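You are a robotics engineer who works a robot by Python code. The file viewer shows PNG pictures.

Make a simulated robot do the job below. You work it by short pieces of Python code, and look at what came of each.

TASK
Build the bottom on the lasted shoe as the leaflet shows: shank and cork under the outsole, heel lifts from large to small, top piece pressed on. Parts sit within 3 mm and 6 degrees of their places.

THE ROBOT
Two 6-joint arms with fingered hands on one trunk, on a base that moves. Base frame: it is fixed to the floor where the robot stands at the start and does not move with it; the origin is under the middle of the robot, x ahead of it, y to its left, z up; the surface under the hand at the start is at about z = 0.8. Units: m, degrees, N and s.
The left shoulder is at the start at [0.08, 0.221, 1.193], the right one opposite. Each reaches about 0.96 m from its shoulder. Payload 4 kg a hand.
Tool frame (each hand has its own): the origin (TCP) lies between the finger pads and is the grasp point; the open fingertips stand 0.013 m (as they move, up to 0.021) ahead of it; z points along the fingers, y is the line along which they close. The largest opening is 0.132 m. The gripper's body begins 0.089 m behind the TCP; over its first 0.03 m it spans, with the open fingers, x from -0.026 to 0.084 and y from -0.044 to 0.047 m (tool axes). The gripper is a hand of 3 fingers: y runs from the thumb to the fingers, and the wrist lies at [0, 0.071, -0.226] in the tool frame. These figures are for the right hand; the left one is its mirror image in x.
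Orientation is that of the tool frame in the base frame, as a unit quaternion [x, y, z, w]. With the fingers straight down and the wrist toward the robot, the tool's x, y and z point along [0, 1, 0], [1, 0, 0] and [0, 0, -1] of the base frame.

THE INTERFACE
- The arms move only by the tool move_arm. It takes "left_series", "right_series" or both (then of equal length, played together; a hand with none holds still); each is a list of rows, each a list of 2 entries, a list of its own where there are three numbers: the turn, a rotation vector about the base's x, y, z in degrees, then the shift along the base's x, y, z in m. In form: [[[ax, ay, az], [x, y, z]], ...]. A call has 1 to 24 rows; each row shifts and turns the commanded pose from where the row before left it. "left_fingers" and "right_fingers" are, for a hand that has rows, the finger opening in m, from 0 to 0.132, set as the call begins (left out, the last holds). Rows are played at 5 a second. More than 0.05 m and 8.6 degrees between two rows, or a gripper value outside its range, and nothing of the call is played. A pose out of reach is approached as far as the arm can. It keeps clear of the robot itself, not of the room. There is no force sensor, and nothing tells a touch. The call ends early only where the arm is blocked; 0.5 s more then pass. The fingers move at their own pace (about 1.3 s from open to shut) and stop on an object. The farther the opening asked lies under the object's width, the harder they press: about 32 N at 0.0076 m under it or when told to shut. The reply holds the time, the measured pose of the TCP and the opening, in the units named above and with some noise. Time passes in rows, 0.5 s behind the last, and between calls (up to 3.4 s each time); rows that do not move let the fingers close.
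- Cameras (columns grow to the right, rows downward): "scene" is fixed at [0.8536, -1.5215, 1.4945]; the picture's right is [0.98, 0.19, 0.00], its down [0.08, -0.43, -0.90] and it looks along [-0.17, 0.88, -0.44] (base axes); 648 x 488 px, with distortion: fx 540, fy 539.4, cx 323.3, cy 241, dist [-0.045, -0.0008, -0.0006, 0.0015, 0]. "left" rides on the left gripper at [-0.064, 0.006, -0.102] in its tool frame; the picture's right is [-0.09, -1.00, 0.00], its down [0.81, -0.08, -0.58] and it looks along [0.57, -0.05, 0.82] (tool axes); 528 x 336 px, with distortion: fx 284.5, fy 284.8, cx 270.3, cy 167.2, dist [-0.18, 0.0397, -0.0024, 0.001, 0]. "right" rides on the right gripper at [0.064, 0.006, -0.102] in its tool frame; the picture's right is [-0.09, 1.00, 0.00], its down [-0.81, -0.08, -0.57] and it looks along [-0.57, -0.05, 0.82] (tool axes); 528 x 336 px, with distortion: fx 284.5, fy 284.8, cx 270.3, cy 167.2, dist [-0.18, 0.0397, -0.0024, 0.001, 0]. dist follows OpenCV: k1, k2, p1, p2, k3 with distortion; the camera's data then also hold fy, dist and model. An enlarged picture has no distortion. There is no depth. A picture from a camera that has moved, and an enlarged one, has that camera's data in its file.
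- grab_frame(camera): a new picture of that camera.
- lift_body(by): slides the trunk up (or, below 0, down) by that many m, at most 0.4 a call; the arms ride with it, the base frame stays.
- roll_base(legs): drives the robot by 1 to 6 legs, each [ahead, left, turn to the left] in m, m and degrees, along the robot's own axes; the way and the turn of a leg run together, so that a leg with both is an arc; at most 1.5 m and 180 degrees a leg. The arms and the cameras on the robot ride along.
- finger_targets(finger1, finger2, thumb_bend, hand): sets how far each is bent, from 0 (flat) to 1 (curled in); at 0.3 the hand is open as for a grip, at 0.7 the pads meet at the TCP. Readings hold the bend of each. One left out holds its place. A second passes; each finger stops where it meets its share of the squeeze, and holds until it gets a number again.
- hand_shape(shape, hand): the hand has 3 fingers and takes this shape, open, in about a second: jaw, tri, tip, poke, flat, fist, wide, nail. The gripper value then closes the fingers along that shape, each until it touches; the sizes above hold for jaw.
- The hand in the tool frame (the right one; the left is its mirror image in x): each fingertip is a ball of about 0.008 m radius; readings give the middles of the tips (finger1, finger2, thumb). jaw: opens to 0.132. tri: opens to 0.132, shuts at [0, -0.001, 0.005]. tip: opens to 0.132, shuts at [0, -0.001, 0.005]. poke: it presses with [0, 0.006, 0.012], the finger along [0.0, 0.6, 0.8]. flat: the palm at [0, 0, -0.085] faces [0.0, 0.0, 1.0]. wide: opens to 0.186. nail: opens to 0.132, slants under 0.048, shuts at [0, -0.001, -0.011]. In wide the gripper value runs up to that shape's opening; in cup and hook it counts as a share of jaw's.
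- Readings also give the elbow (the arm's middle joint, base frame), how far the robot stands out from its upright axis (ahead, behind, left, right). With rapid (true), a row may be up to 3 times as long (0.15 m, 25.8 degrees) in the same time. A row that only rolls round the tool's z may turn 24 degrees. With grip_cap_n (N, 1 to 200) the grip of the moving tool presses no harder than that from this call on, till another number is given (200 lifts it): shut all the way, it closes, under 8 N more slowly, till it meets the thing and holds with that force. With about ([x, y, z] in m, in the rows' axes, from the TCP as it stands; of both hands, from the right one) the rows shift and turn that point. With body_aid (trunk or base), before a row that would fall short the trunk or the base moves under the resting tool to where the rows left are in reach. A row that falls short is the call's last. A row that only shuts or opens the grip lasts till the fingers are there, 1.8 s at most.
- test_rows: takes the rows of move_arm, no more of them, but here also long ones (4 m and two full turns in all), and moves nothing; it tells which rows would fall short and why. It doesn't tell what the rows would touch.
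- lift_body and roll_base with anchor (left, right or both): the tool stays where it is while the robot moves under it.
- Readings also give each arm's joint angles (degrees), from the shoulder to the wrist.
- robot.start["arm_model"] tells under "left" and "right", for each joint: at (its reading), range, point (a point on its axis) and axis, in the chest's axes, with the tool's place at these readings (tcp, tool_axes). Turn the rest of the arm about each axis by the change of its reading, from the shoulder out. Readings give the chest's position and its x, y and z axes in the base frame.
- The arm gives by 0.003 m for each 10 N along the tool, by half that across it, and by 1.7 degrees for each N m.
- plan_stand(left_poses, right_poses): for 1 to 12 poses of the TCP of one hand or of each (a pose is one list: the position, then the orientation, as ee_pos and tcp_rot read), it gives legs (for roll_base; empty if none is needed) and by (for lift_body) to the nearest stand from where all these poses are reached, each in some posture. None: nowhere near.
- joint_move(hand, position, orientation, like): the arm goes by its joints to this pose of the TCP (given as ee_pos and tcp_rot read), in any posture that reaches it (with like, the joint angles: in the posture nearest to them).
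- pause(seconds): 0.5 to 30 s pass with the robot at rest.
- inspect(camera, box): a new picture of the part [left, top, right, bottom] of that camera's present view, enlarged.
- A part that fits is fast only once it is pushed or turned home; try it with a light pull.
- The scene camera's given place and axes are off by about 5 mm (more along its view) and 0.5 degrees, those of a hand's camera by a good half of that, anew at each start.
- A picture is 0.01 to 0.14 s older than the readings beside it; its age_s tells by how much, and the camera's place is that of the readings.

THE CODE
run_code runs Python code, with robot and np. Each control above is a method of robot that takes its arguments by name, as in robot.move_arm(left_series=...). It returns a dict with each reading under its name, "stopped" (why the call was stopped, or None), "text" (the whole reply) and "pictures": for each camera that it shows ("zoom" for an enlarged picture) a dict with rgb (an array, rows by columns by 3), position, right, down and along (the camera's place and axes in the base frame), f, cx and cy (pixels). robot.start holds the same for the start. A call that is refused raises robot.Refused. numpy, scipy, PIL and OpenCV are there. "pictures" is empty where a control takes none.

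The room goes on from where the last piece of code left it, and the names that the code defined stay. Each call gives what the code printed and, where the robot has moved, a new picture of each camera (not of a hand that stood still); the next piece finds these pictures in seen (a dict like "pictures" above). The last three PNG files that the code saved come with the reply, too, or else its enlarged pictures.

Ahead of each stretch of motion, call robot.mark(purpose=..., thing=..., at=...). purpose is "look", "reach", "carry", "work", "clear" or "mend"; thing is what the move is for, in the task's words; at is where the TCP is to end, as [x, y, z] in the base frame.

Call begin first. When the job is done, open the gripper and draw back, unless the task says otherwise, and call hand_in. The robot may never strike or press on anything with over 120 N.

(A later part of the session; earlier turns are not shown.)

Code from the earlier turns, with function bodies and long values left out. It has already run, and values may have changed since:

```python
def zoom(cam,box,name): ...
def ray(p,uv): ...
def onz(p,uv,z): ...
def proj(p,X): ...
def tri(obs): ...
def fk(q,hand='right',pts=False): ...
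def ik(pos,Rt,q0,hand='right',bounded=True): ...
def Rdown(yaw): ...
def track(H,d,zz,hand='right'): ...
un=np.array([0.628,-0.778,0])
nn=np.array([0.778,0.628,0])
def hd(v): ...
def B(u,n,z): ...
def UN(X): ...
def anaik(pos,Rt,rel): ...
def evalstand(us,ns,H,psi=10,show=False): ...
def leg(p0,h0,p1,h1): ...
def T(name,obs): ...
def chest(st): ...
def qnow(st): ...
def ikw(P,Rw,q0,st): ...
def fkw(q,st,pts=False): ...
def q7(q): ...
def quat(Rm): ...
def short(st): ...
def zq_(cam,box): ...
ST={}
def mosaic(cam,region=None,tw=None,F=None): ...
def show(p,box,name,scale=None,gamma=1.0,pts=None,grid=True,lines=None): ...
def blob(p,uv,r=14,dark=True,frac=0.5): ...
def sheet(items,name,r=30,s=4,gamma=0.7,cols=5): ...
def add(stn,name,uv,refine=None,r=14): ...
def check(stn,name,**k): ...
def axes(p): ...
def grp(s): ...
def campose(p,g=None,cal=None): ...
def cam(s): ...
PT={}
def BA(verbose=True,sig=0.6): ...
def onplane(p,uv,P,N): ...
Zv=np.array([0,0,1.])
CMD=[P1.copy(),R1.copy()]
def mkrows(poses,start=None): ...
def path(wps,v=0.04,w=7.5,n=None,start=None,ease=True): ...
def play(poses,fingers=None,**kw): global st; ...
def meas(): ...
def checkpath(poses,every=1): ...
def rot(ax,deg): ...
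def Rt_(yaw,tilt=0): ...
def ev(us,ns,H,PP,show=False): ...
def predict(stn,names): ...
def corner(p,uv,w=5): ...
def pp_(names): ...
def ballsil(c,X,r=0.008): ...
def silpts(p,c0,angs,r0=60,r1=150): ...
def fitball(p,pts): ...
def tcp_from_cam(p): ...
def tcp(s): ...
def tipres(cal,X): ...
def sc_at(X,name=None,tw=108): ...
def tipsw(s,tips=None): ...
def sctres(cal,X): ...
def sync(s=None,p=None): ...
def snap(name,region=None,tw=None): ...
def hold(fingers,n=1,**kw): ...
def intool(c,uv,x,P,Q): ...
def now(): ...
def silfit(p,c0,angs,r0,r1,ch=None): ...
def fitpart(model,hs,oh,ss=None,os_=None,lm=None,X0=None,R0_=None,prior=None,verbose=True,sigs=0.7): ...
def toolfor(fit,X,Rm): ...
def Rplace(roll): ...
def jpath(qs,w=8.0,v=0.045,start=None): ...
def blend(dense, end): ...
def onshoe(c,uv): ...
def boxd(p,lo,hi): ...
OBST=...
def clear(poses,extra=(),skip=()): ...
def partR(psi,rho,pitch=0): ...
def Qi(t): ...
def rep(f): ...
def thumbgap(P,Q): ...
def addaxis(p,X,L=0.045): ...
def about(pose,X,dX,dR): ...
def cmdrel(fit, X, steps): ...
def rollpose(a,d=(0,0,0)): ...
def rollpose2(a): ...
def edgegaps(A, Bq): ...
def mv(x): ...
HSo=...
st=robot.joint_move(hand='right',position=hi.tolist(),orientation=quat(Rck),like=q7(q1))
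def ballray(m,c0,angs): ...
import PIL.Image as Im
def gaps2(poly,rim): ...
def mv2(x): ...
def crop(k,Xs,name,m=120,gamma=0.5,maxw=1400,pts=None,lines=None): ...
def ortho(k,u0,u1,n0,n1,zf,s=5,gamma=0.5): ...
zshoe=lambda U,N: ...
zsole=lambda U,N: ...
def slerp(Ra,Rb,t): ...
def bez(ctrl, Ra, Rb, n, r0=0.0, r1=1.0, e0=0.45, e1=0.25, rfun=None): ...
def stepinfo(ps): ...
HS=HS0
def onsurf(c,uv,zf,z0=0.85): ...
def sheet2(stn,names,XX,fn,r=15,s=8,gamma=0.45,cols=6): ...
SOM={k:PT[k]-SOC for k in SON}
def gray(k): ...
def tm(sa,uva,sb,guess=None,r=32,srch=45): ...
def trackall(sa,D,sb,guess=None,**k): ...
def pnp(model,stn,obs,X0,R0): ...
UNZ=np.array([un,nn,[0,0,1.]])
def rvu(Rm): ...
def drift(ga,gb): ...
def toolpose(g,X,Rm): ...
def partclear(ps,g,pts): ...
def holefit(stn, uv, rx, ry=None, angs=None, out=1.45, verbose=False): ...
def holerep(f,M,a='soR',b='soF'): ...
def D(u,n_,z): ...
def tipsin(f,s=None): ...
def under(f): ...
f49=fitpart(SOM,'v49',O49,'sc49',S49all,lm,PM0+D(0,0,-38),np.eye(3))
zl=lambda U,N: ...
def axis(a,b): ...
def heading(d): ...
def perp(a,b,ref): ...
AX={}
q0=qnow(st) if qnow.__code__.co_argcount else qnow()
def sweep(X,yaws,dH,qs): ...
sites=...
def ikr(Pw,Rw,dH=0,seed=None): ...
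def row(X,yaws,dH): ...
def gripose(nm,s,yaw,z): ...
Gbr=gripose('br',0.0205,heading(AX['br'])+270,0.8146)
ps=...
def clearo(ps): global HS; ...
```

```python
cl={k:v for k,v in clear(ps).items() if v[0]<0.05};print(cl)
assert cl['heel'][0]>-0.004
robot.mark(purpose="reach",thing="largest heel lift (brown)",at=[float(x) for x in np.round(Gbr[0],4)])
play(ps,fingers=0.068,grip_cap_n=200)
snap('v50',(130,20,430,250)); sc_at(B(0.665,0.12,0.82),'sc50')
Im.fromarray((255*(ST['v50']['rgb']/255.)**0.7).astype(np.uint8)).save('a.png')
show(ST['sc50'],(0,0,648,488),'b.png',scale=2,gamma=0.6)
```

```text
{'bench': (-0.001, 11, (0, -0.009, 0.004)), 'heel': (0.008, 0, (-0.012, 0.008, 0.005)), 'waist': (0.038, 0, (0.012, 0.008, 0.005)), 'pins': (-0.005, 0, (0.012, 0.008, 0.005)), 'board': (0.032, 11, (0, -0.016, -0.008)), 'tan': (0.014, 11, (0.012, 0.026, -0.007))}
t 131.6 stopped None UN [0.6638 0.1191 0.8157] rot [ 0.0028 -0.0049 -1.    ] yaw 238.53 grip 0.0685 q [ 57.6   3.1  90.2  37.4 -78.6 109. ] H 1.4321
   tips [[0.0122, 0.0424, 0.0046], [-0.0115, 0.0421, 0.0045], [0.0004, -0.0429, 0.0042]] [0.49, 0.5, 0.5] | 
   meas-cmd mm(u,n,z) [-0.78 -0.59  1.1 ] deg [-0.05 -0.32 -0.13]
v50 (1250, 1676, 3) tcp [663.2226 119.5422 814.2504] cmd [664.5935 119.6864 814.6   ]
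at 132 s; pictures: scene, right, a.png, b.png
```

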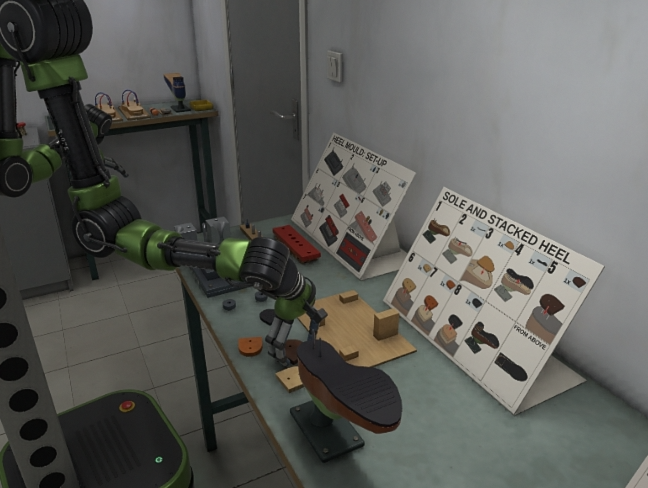

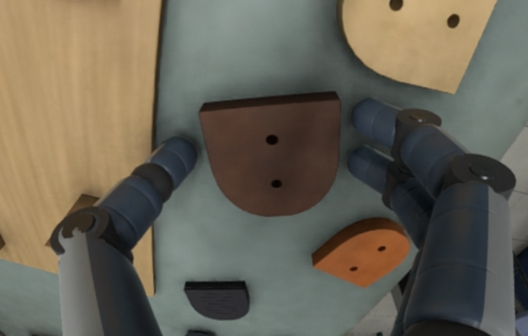

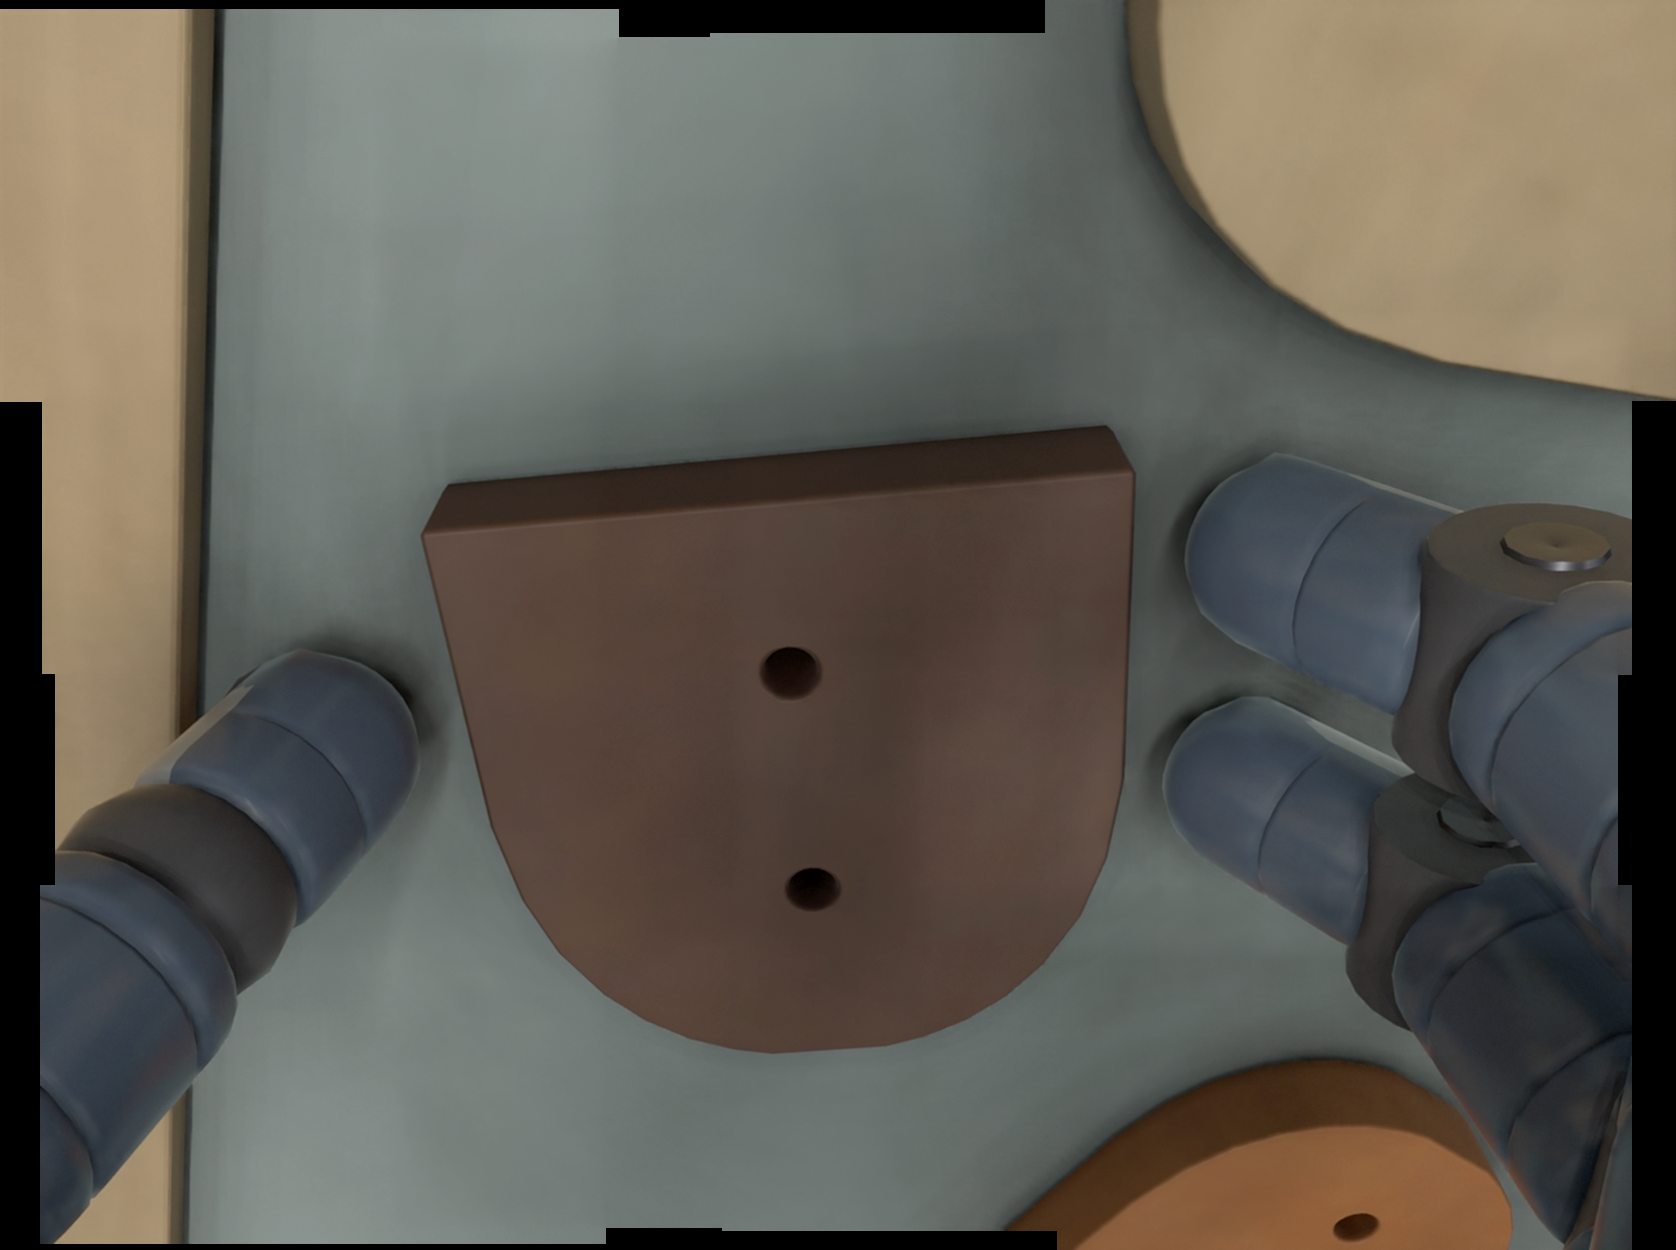

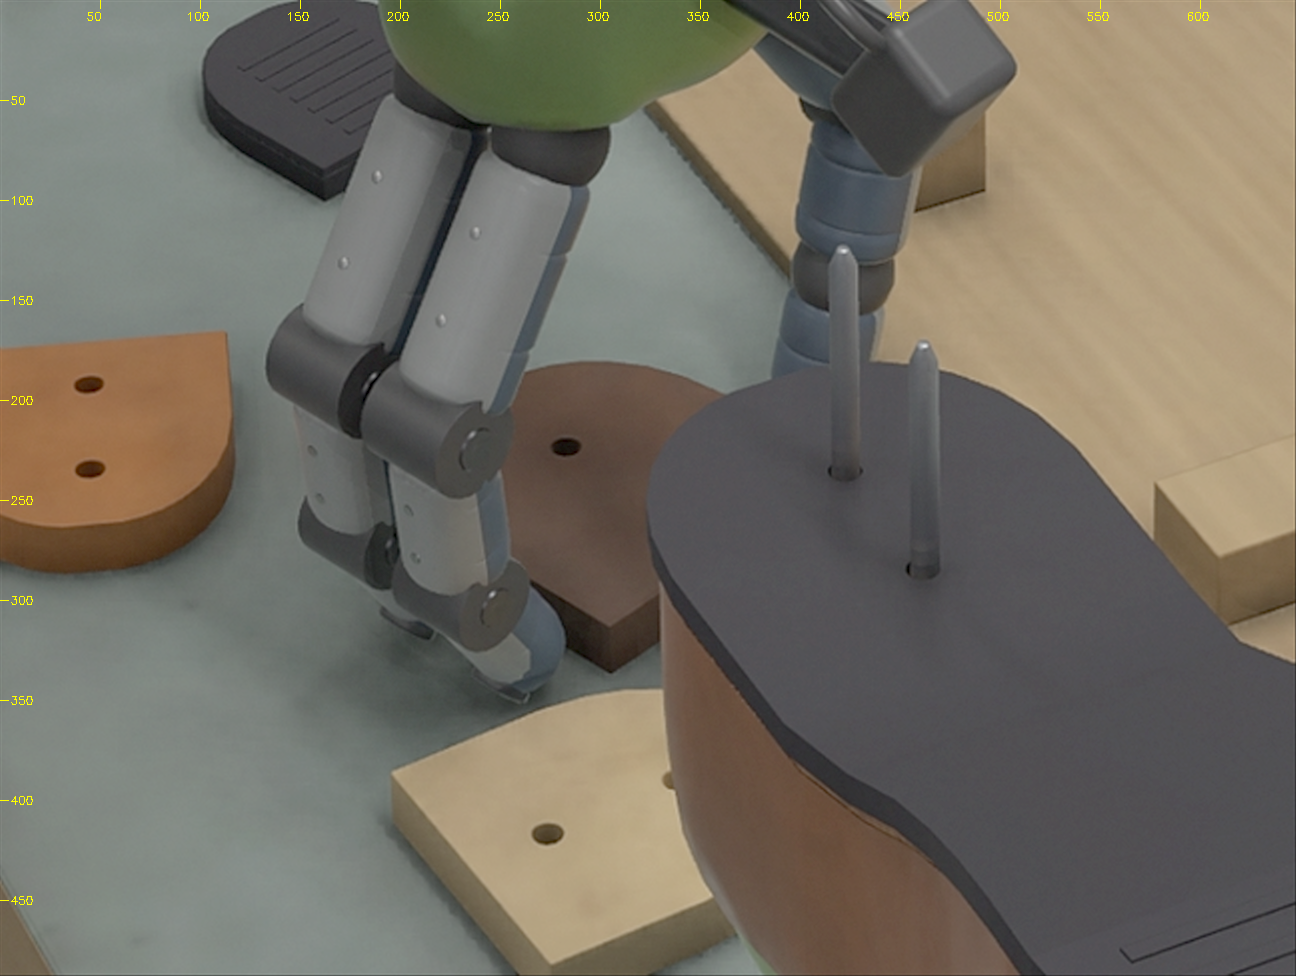

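```python
O50=dict(brF=holefit('v50',(790.5,673),32,27,verbose=True),brR=holefit('v50',(812.5,889),28.5,22,verbose=True),brA=(421.5,536),brB=(1135.5,471),brA0=(448,485),brB0=(1109.5,424.5))
o_=holefit('v50',(1355,1227),23,14,verbose=True)
sheet([(k,ST['v50'],v) for k,v in O50.items()]+[('or',ST['v50'],o_)],'a.png',r=40,s=4,gamma=0.45,cols=4)
print(predict('v50',['orR','orF']))
for k in ('brF','brR','brA','brB'): add('v50',k,O50[k])
BA(verbose=False)
Pq,Qq=tcp('v50');print(np.round(UN(Pq)*1000,2),np.round(Qq[2],4))
for k in ('brF','brR','brA','brB'): print(k,np.round(UN(PT[k])*1000,1),np.round(Qq.T@(PT[k]-Pq)*1000,2))
c=cam('v50')
for k in ('brA','brB'):
    print(k,[(dz,np.round(proj(c,PT[k]-[0,0,dz/1000])[0],1).tolist()) for dz in (9.5,10,10.5)],O50[k+'0'])
print('hole dia',2*32/c['f']*((PT['brF']-c['position'])@c['along'])*1000)
```

```text
v50 [790.29 672.66  31.15  26.28  -0.01] 60 0.14
v50 [812.5  889.    27.85  21.41   0.01] 60 0.12
v50 [1355.88 1226.98   22.45   13.53    0.24] 60 0.1
{'orR': array([1358.8432, 1229.5263]), 'orF': array([1212.1299, 1331.8347])}
[663.37 119.67 814.54] [ 0.0004  0.0007 -1.    ]
brF [667.8 120.9 810. ] [4.56 0.34 4.54]
brR [645.2 112.8 809.9] [-19.47   0.36   4.61]
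brA [672.6 153.2 809.9] [ 19.99 -28.47   4.61]
brB [692.2  99.  810. ] [20.24 29.13  4.59]
brA [(9.5, [444.5, 490.3]), (10, [445.6, 488.1]), (10.5, [446.8, 485.9])] (448, 485)
brB [(9.5, [1112.3, 428.8]), (10, [1111.1, 426.7]), (10.5, [1110.0, 424.7])] (1109.5, 424.5)
hole dia 5.541937258400203
at 132 s; pictures: a.png
```

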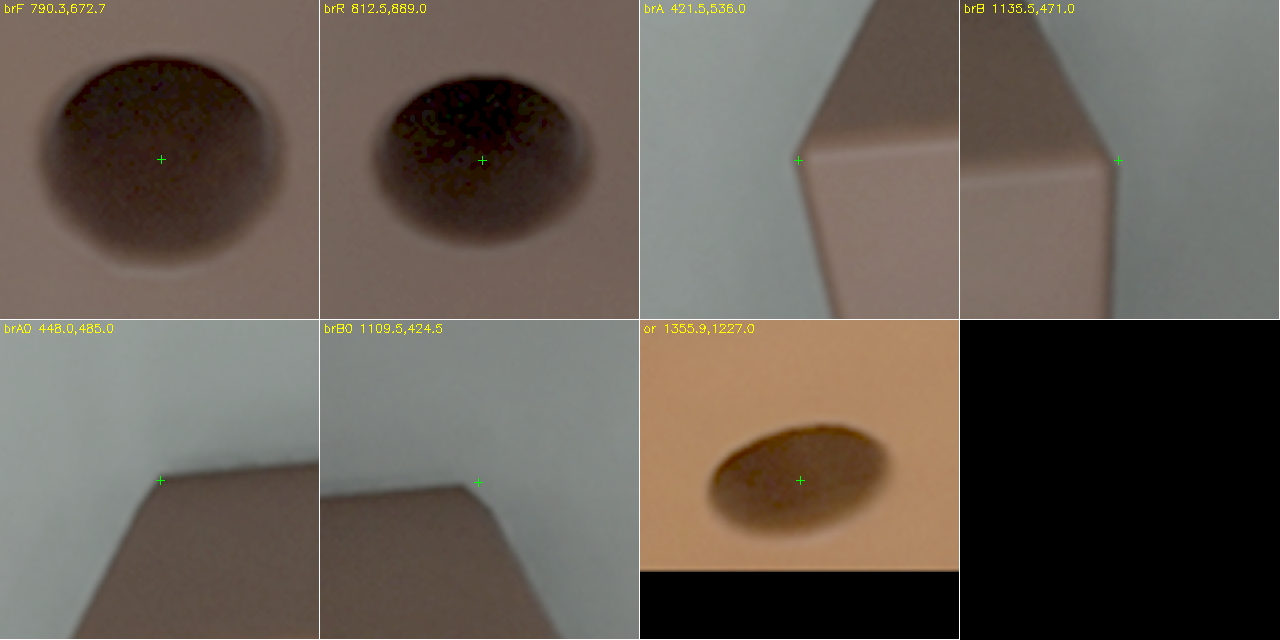

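```python
BRC=(PT['brR']+PT['brF'])/2
BRM={k:PT[k]-BRC for k in ('brF','brR','brA','brB')}
for k in ('brA','brB'): BRM[k+'0']=BRM[k]-[0,0,0.0106]
g50=pnp(BRM,'v50',O50,BRC,np.eye(3))
tgt=[CMD[0]+AX['br']*0.001+Qq[:,1]*0.0003+D(0,0,-1.1),CMD[1]]
play([tgt]*5,fingers=0.050,grip_cap_n=5)
snap('v51',(130,20,430,250)); sc_at(B(0.665,0.12,0.82),'sc51')
O51=trackall('v50',O50,'v51')
g51=pnp(BRM,'v51',O51,BRC,np.eye(3));print(np.round(g51['Xt']*1000,2),rvu(g51['R']),g51['rms'])
Im.fromarray((255*(ST['v51']['rgb']/255.)**0.7).astype(np.uint8)).save('a.png')
```

```text
t 133.5 stopped None UN [0.6645 0.1198 0.8132] rot [ 0.0022 -0.0069 -1.    ] yaw 238.42 grip 0.0552 q [ 57.6   3.5  89.6  37.3 -78.4 108.9] H 1.4329
   tips [[0.0123, 0.0359, 0.005], [-0.0118, 0.0361, 0.0048], [0.0008, -0.0358, 0.004]] [0.53, 0.53, 0.53] | 
   meas-cmd mm(u,n,z) [-1.12  0.07 -0.3 ] deg [-0.15 -0.39 -0.24]
v51 (1250, 1676, 3) tcp [665.4776 118.7847 813.0128] cmd [665.6351 119.7417 813.5002]
brF [789.7 690. ] 1.0 | brR [812.3 904.5] 1.0 | brA [418.6 555.8] 1.0 | brB [1165.  516.] 0.68 | brA0 [445.2 502.8] 1.0 | brB0 [1108.4  439.9] 0.99 | 
[-8.53  0.23  3.44] [ 0.34 -1.07 -0.02] 10.539795433032168
at 133 s; pictures: scene, right, a.png
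```

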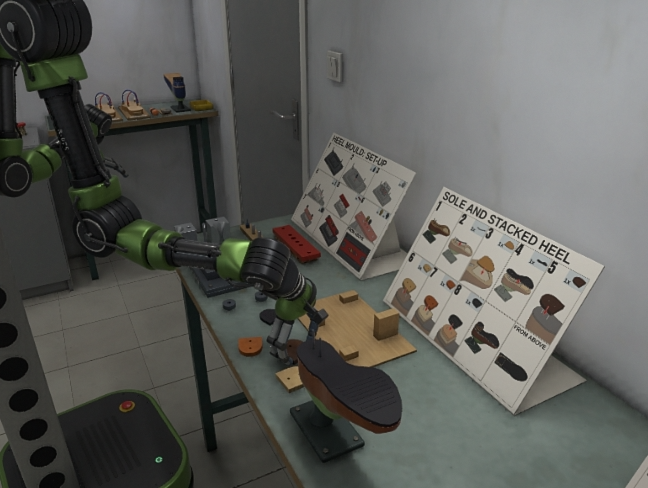

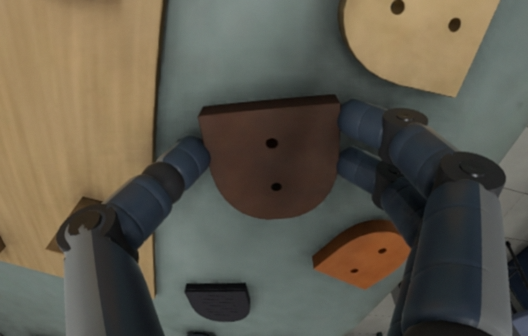

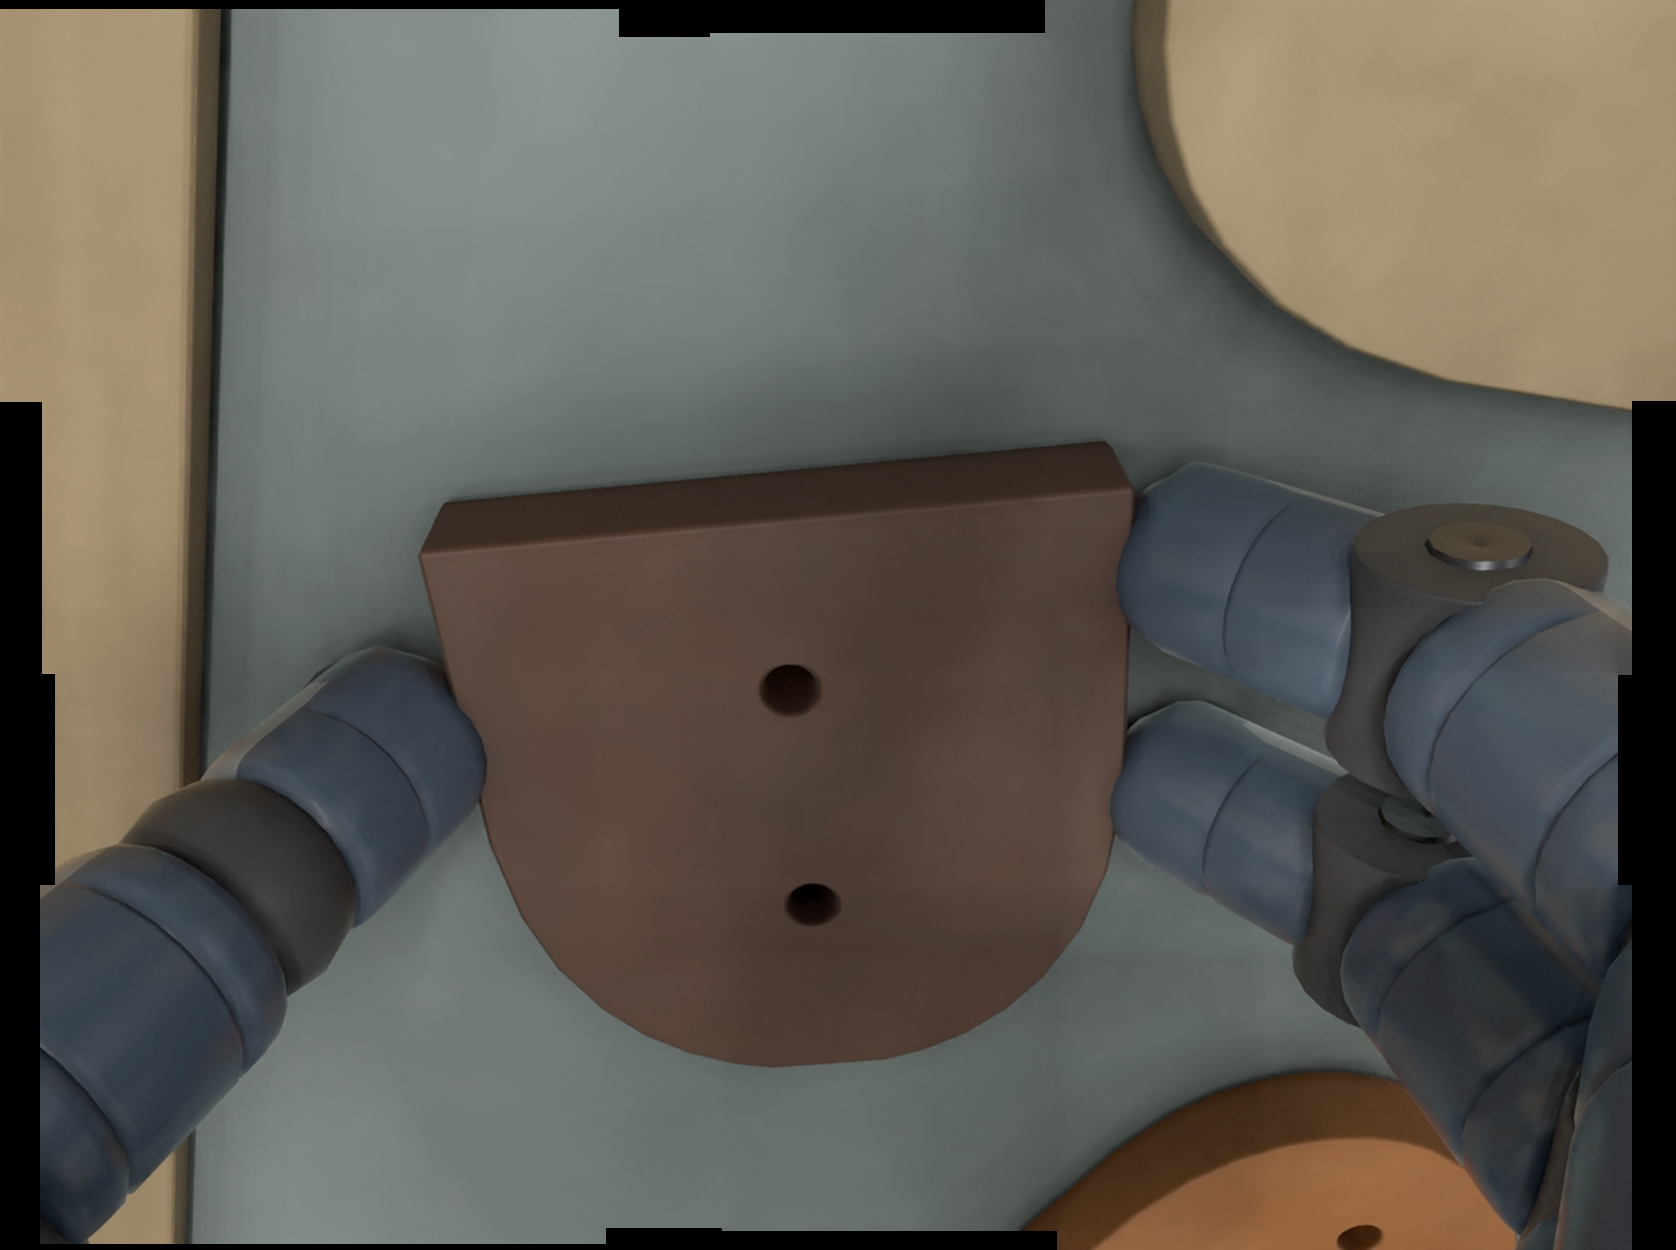

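```python
O51['brB']=np.array([1134.6,488.6])
g51=pnp(BRM,'v51',O51,BRC,np.eye(3));print(np.round(g51['Xt']*1000,2),rvu(g51['R']),g51['rms'])
PM0=(PT['pinR']+PT['pinF'])/2;HP=heading(axis('pinR','pinF'));print('pins heading',HP,np.round(UN(PM0)*1000,2))
HP=-51.45
Rg=rot(Zv,HP-heading(AX['br']))
# use the lift's attitude as it lies flat (identity) rather than the noisy fit
g51['Rt']=g51['Q'].T@rot(Zv,rvu(g51['R'])[2])
hov=toolpose(g51,PM0+[0,0,0.0105+0.0045],Rg)
ps=bez([CMD[0],CMD[0]+D(0,0,90),B(0.74,0.098,1.02),hov[0]+D(-12,3,38),hov[0]],CMD[1],hov[1],13,r0=0.1,r1=0.85,e0=0.35,e1=0.2)
for q in ps: print(np.round(UN(q[0])*1000,1))
print([float(s[0]) for s in stepinfo(ps)])
LP=np.array([AX['br']*s+np.cross(Zv,AX['br'])*w+[0,0,-0.0105] for s in (-0.033,-0.012,0.012,0.0275) for w in (-0.029,0,0.029)])
pc=partclear(ps,g51,LP);print({k:v for k,v in pc.items() if v[0]<0.05})
cl={k:v for k,v in clear(ps).items() if v[0]<0.05};print(cl)
assert pc['heel'][0]>0.02 and cl['heel'][0]>0.02
robot.mark(purpose="carry",thing="largest heel lift (brown)",at=[float(x) for x in np.round(hov[0]-[0,0,0.0415],4)])
play(ps)
snap('v52',(130,20,430,300)); sc_at(B(0.845,0.076,0.975),'sc52')
O52=trackall('v51',O51,'v52',srch=25)
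Im.fromarray((255*(ST['v52']['rgb']/255.)**0.7).astype(np.uint8)).save('a.png')
show(ST['sc52'],(0,0,648,488),'b.png',scale=2,gamma=0.6)
```

```text
[-8.56  0.2   3.59] [ 0.09 -0.39  0.24] 0.33860131956865724
pins heading -51.306801970362535 [840.24  75.69 980.65]
[665.8 119.7 824.6]
[667.5 119.2 847.6]
[672.9 117.6 878.8]
[682.3 115.  909. ]
[695.8 111.3 937.5]
[713.5 106.6 963.5]
[734.9 101.2 986.3]
[ 759.6   95.3 1005.2]
[ 787.4   89.1 1019.1]
[ 817.9   82.5 1024. ]
[ 837.9   78.3 1016.3]
[ 846.5   76.4 1005.1]
[848.8  75.8 999.3]
[11.1, 23.0, 31.8, 31.7, 31.7, 31.7, 31.7, 31.7, 31.7, 31.5, 21.9, 14.2, 6.3]
{'bench': (0.01, 0), 'heel': (0.038, 12), 'waist': (0.028, 12), 'pins': (0.003, 12), 'board': (0.02, 0), 'tan': (0.012, 0)}
{'bench': (0.009, 0, (0, -0.009, 0.004)), 'heel': (0.037, 12, (0, -0.009, 0.004)), 'waist': (0.03, 12, (0.012, 0.008, 0.005)), 'pins': (0.003, 12, (-0.012, 0.008, 0.005)), 'board': (0.036, 0, (0, -0.009, 0.004)), 'tan': (0.018, 0, (0.012, 0.008, 0.005))}
t 137.1 stopped None UN [0.8483 0.0753 0.9982] rot [-0.0017 -0.0036 -1.    ] yaw 218.15 grip 0.0552 q [ 73.7  24.2  92.5  35.1 -95.1 126.3] H 1.4328
   tips [[0.0123, 0.0359, 0.005], [-0.0118, 0.0361, 0.0048], [0.0008, -0.0358, 0.004]] [0.53, 0.53, 0.53] | 
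   meas-cmd mm(u,n,z) [-0.49 -0.52 -1.06] deg [-0.04  0.05 -0.06]
v52 (1538, 1677, 3) tcp [848.7702  75.9529 997.6109] cmd [848.7932  75.8033 999.2627]
brF [787.9 689.7] 0.99 | brR [810.4 899.9] 0.99 | brA [416.9 556.7] 0.96 | brB [1134.8  496.2] 0.72 | brA0 [442.  503.8] 0.99 | brB0 [1107.2  439.4] 0.96 |
at 137 s; pictures: scene, right, a.png, b.png
```

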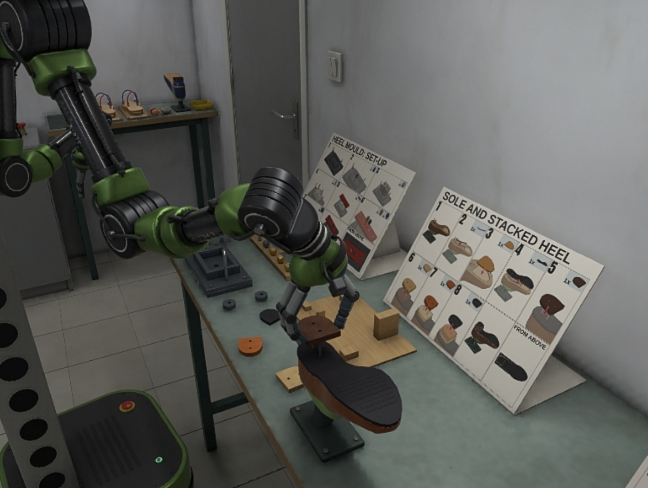

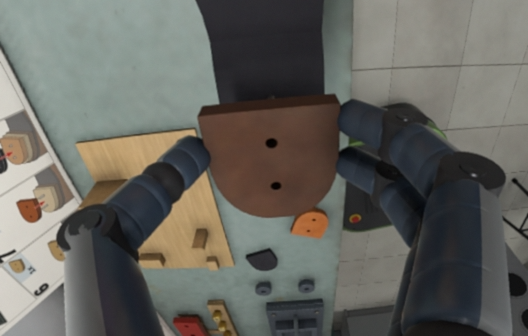

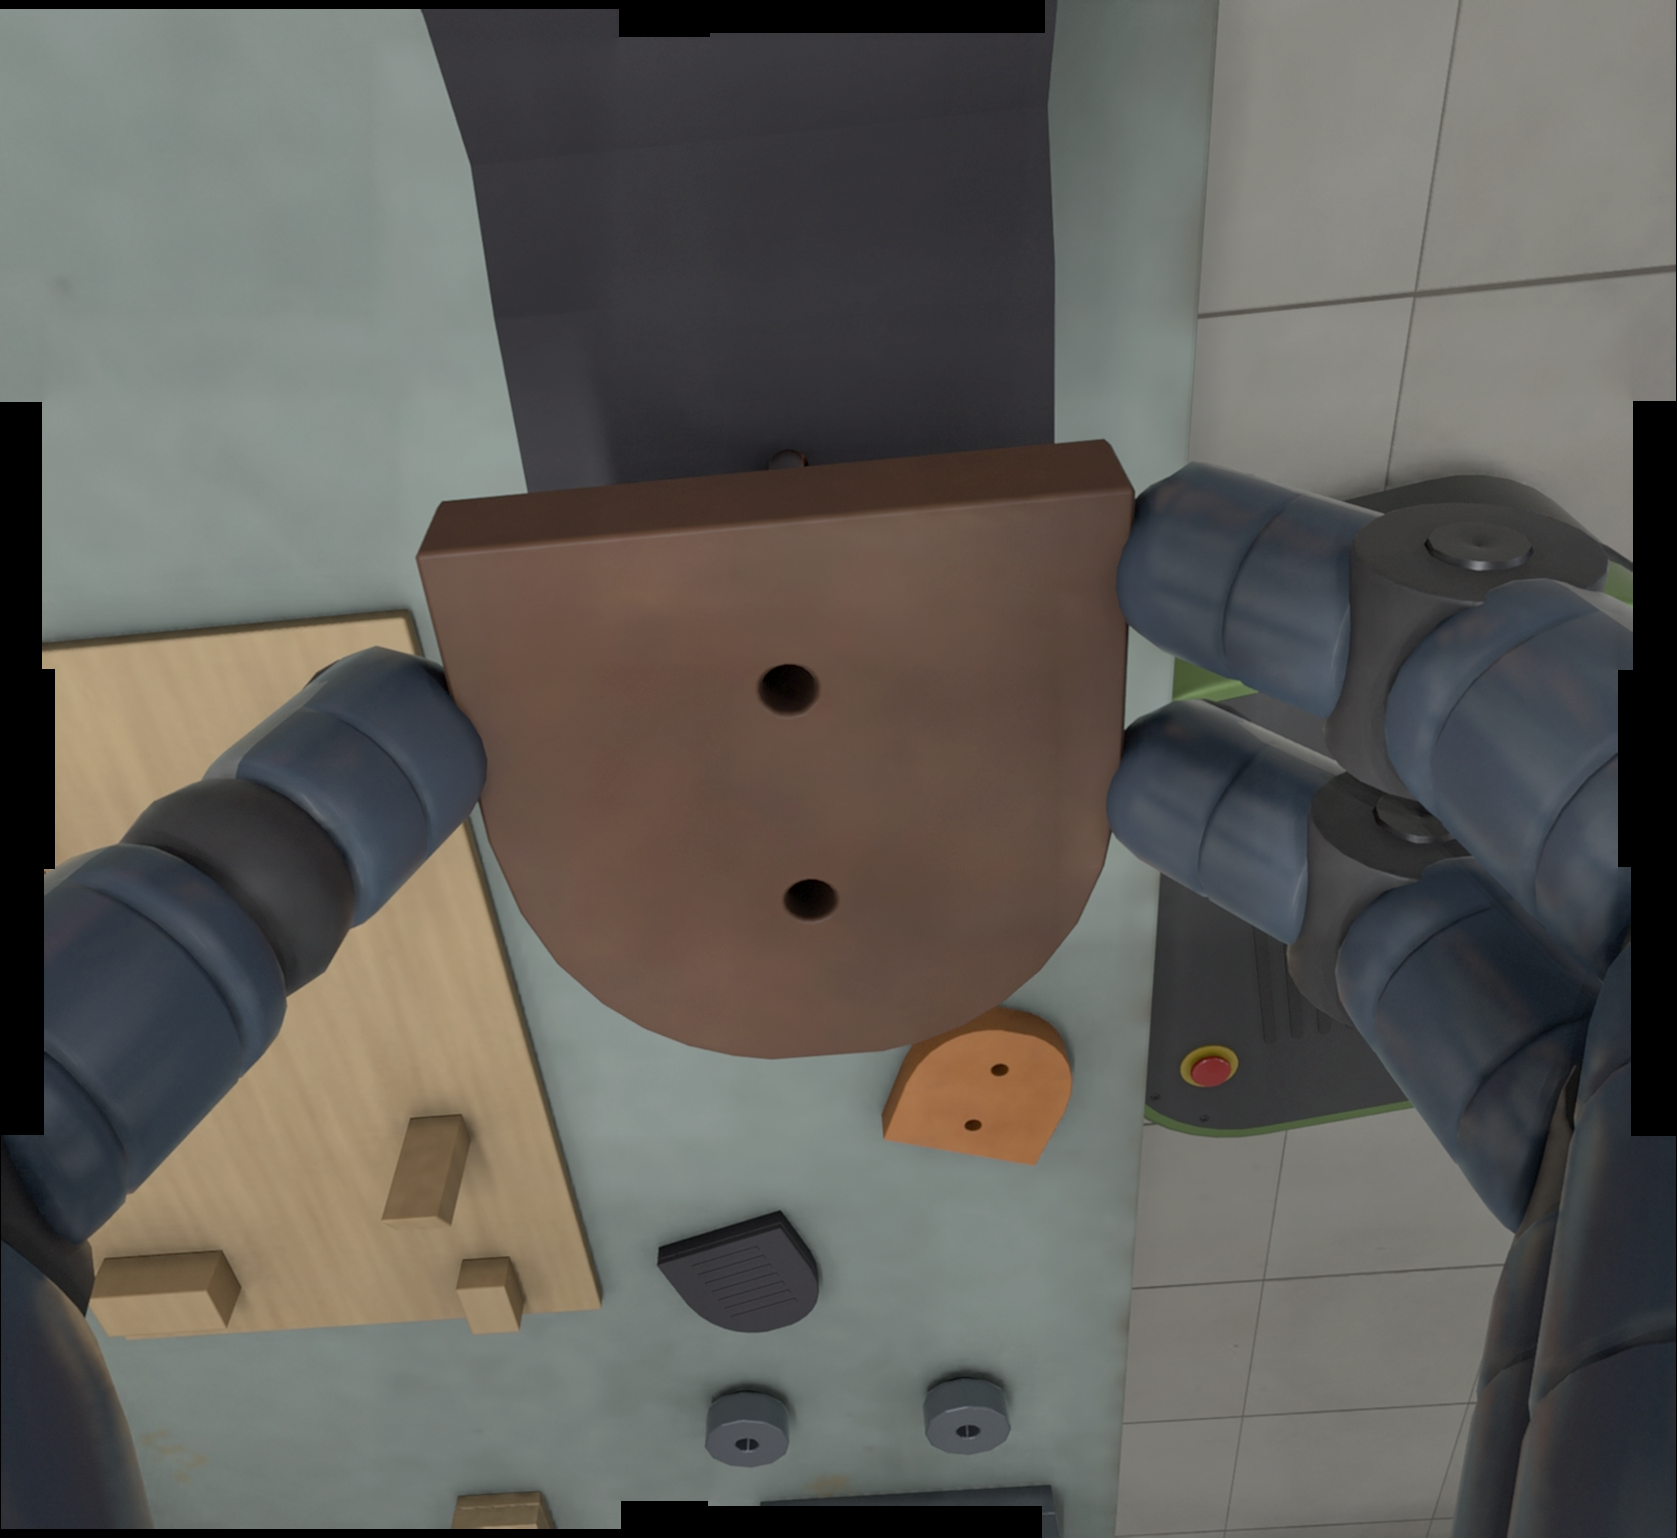

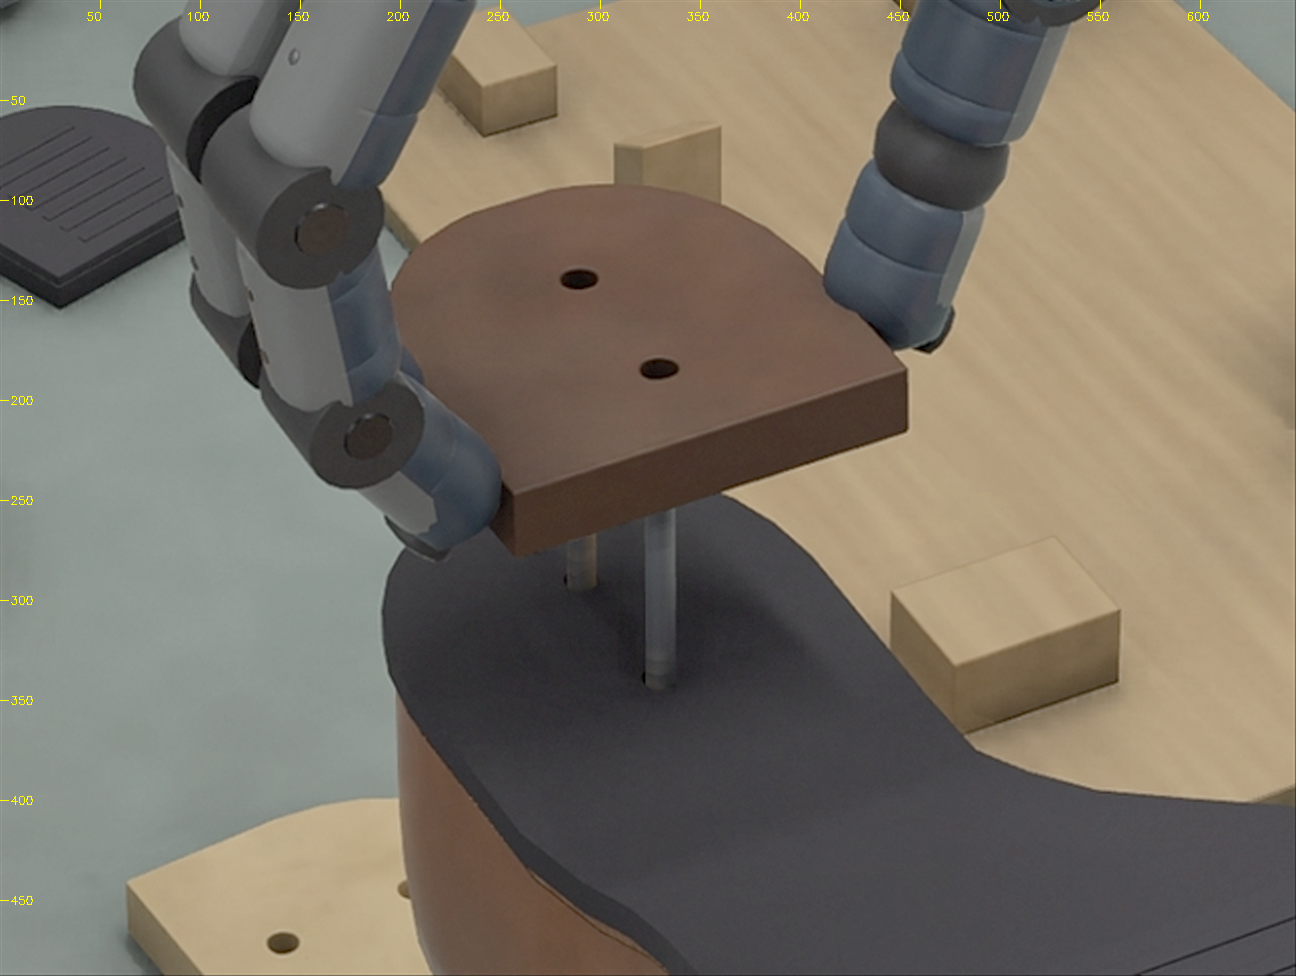

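```python
O52['brB']=np.array([1133.8,489.0])
O52['brF']=holefit('v52',O52['brF'],31,26,verbose=True);O52['brR']=holefit('v52',O52['brR'],27.7,21,verbose=True)
S52=dict(brF=holefit('sc52',(329.5,184),9.6,5.4,verbose=True),brR=holefit('sc52',(289.5,139.3),9.4,5.3,verbose=True),brA=(453.5,184),brB=(257,246.3),brA0=(454,215.5),brB0=(257.7,278.3))
lm=dict(orR=holefit('v52',(999.5,1069.5),9,6.3),orF=holefit('v52',(973,1125),8.5,5.6),orA=(884,1138),orB=(1035,1164.5),bdB=(406.5,617.5),topB=(780,1226.5))
PT['S595a']=f49['X']+f49['R']@SOM['e595a'];PT['S595b']=f49['X']+f49['R']@SOM['e595b']
lm.update(S595a=(471,164),S595b=(1047.5,107))
sheet([(k,ST['v52'],v) for k,v in list(O52.items())+list(lm.items())],'a.png',r=25,s=4,gamma=0.45,cols=7)
sheet([(k,ST['sc52'],v) for k,v in S52.items()],'b.png',r=15,s=8,gamma=0.45,cols=6)
f52=fitpart(BRM,'v52',O52,'sc52',S52,lm,PM0+[0,0,0.014],Rg)
def liftrep(f,M,nm,th=0.0105):
    Rr=f['R']
    for h,p_ in ((nm+'R','pinR'),(nm+'F','pinF')):
        print(h,'top - pin',np.round(UNZ@(f['X']+Rr@M[h]-PT[p_])*1000,2),' bottom - pin',np.round(UNZ@(f['X']+Rr@(M[h]-[0,0,th])-PT[p_])*1000,2))
    print('attitude error (about u,n,z)',rvu(Rr@rot(Zv,HP-heading(AX[nm])).T))
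liftrep(f52,BRM,'br')
```

```text
v52 [788.07 688.96  30.98  25.52   0.  ] 60 0.18
v52 [810.32 899.28  27.31  20.47   0.03] 60 0.09
sc52 [329.23 184.34   9.91   5.27   0.07] 60 0.07
sc52 [289.36 139.47   9.54   5.1    0.05] 60 0.03
part [839.88  75.85 993.88] +- [0.07 0.13 0.15] rot(roll u,pitch n,yaw) [-0.2  -1.72 31.22] +- [0.24 0.24 0.14]
tcp [848.49  75.82 997.98] corr [-0.28  0.14  0.37] [ 0.   -0.13 -0.06] res {'hbrF': [0.2, 0.6], 'hbrR': [0.7, 0.4], 'hbrA': [0.4, 0.9], 'hbrB': [-0.4, 1.0], 'hbrA0': [-0.5, -1.3], 'hbrB0': [-0.1, -1.0], 'lorR': [0.1, -0.3], 'lorF': [0.2, -0.3], 'lorA': [-0.1, 0.4], 'lorB': [-0.2, -0.1], 'lbdB': [-0.8, -1.1], 'ltopB': [0.4, 0.8], 'lS595a': [1.2, 0.3], 'lS595b': [-0.8, -0.0], 'sbrF': [0.4, -0.7], 'sbrR': [0.1, -0.5], 'sbrA': [0.2, -0.6], 'sbrB': [-0.4, -0.6], 'sbrA0': [-0.1, 1.3], 'sbrB0': [0.2, 1.5]}
brR top - pin [-0.41  0.26 12.85]  bottom - pin [-0.1   0.3   2.35]
brF top - pin [-0.33  0.06 13.62]  bottom - pin [-0.02  0.11  3.12]
attitude error (about u,n,z) [ 0.25 -1.69 -0.22]
at 137 s; pictures: a.png, b.png
```

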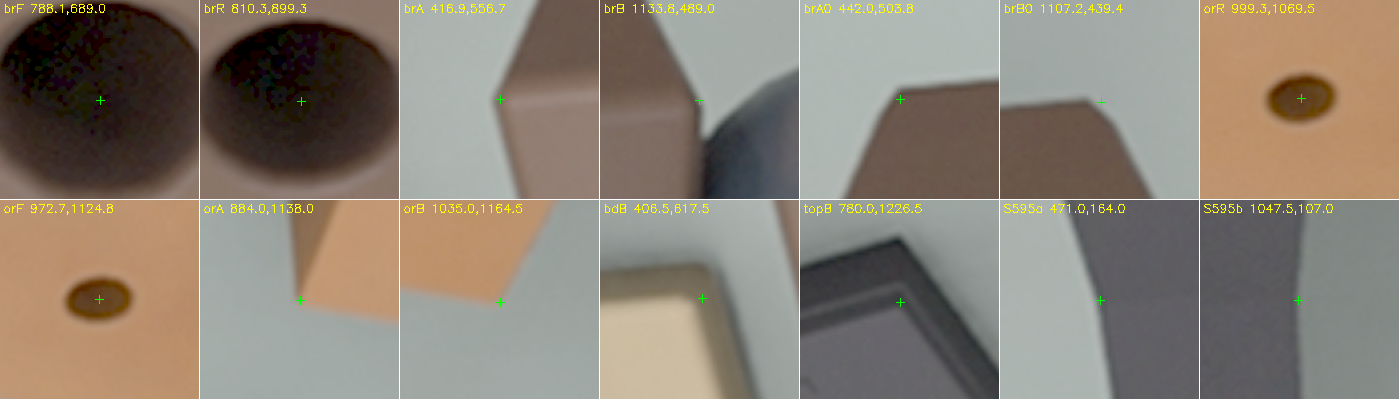

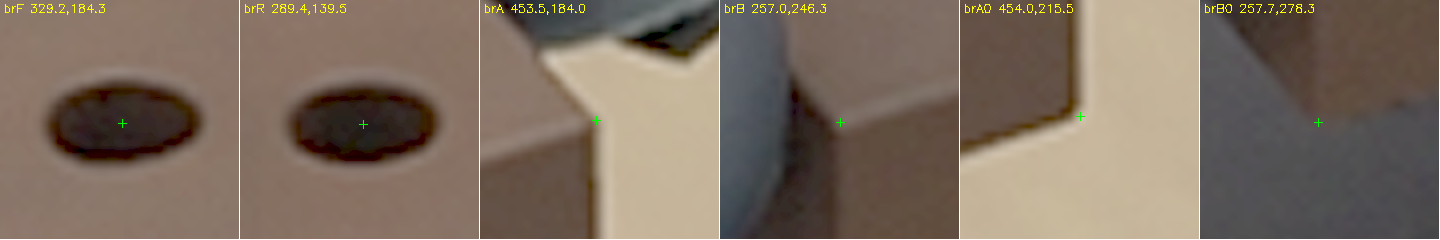

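```python
Xm=f52['X']+f52['R']@np.array([0,0,-0.005])
p1=about(CMD,Xm,D(0.22,-0.18,-1.0),rot(Zv,0.2)@rot(nn,2.0)@rot(un,-0.2))
ps=[p1]+[[p1[0]+D(0,0,-dz),p1[1]] for dz in (3,6.5,11,15)]
play(ps)
snap('v53',(130,20,430,300)); sc_at(B(0.845,0.076,0.975),'sc53')
O53=trackall('v52',O52,'v53',srch=25)
print(np.round(np.array([O53[k]-O52[k] for k in O52]),1).tolist())
show(ST['sc53'],(100,20,540,380),'b.png',scale=3,gamma=0.6)
sheet([(k,ST['v53'],O53[k]) for k in ['brF','brR']],'a.png',r=60,s=4,gamma=0.5,cols=2)
```

```text
t 138.6 stopped None UN [0.8498 0.0761 0.9846] rot [-0.0271  0.022  -0.9994] yaw 218.57 grip 0.0546 q [ 74.1  24.7  89.1  36.1 -94.5 125.4] H 1.4328
   tips [[0.0117, 0.0352, 0.0045], [-0.0118, 0.0361, 0.0048], [0.0008, -0.0358, 0.004]] [0.53, 0.53, 0.54] | 
   meas-cmd mm(u,n,z) [0.48 0.4  1.65] deg [-0.04  0.11  0.14]
v53 (1538, 1677, 3) tcp [849.8864  76.6084 982.7815] cmd [849.3701  75.6914 982.9504]
brF [783.7 687.9] 0.5 | brR [806.6 899.6] 0.59 | brA [415.9 554.2] 1.0 | brB [1131.3  490.3] 0.99 | brA0 [441.6 502.3] 1.0 | brB0 [1108.8  441.9] 0.95 | 
[[-4.4, -1.1], [-3.7, 0.3], [-1.0, -2.5], [-2.5, 1.3], [-0.4, -1.5], [1.6, 2.5]]
at 139 s; pictures: scene, right, b.png, a.png
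```

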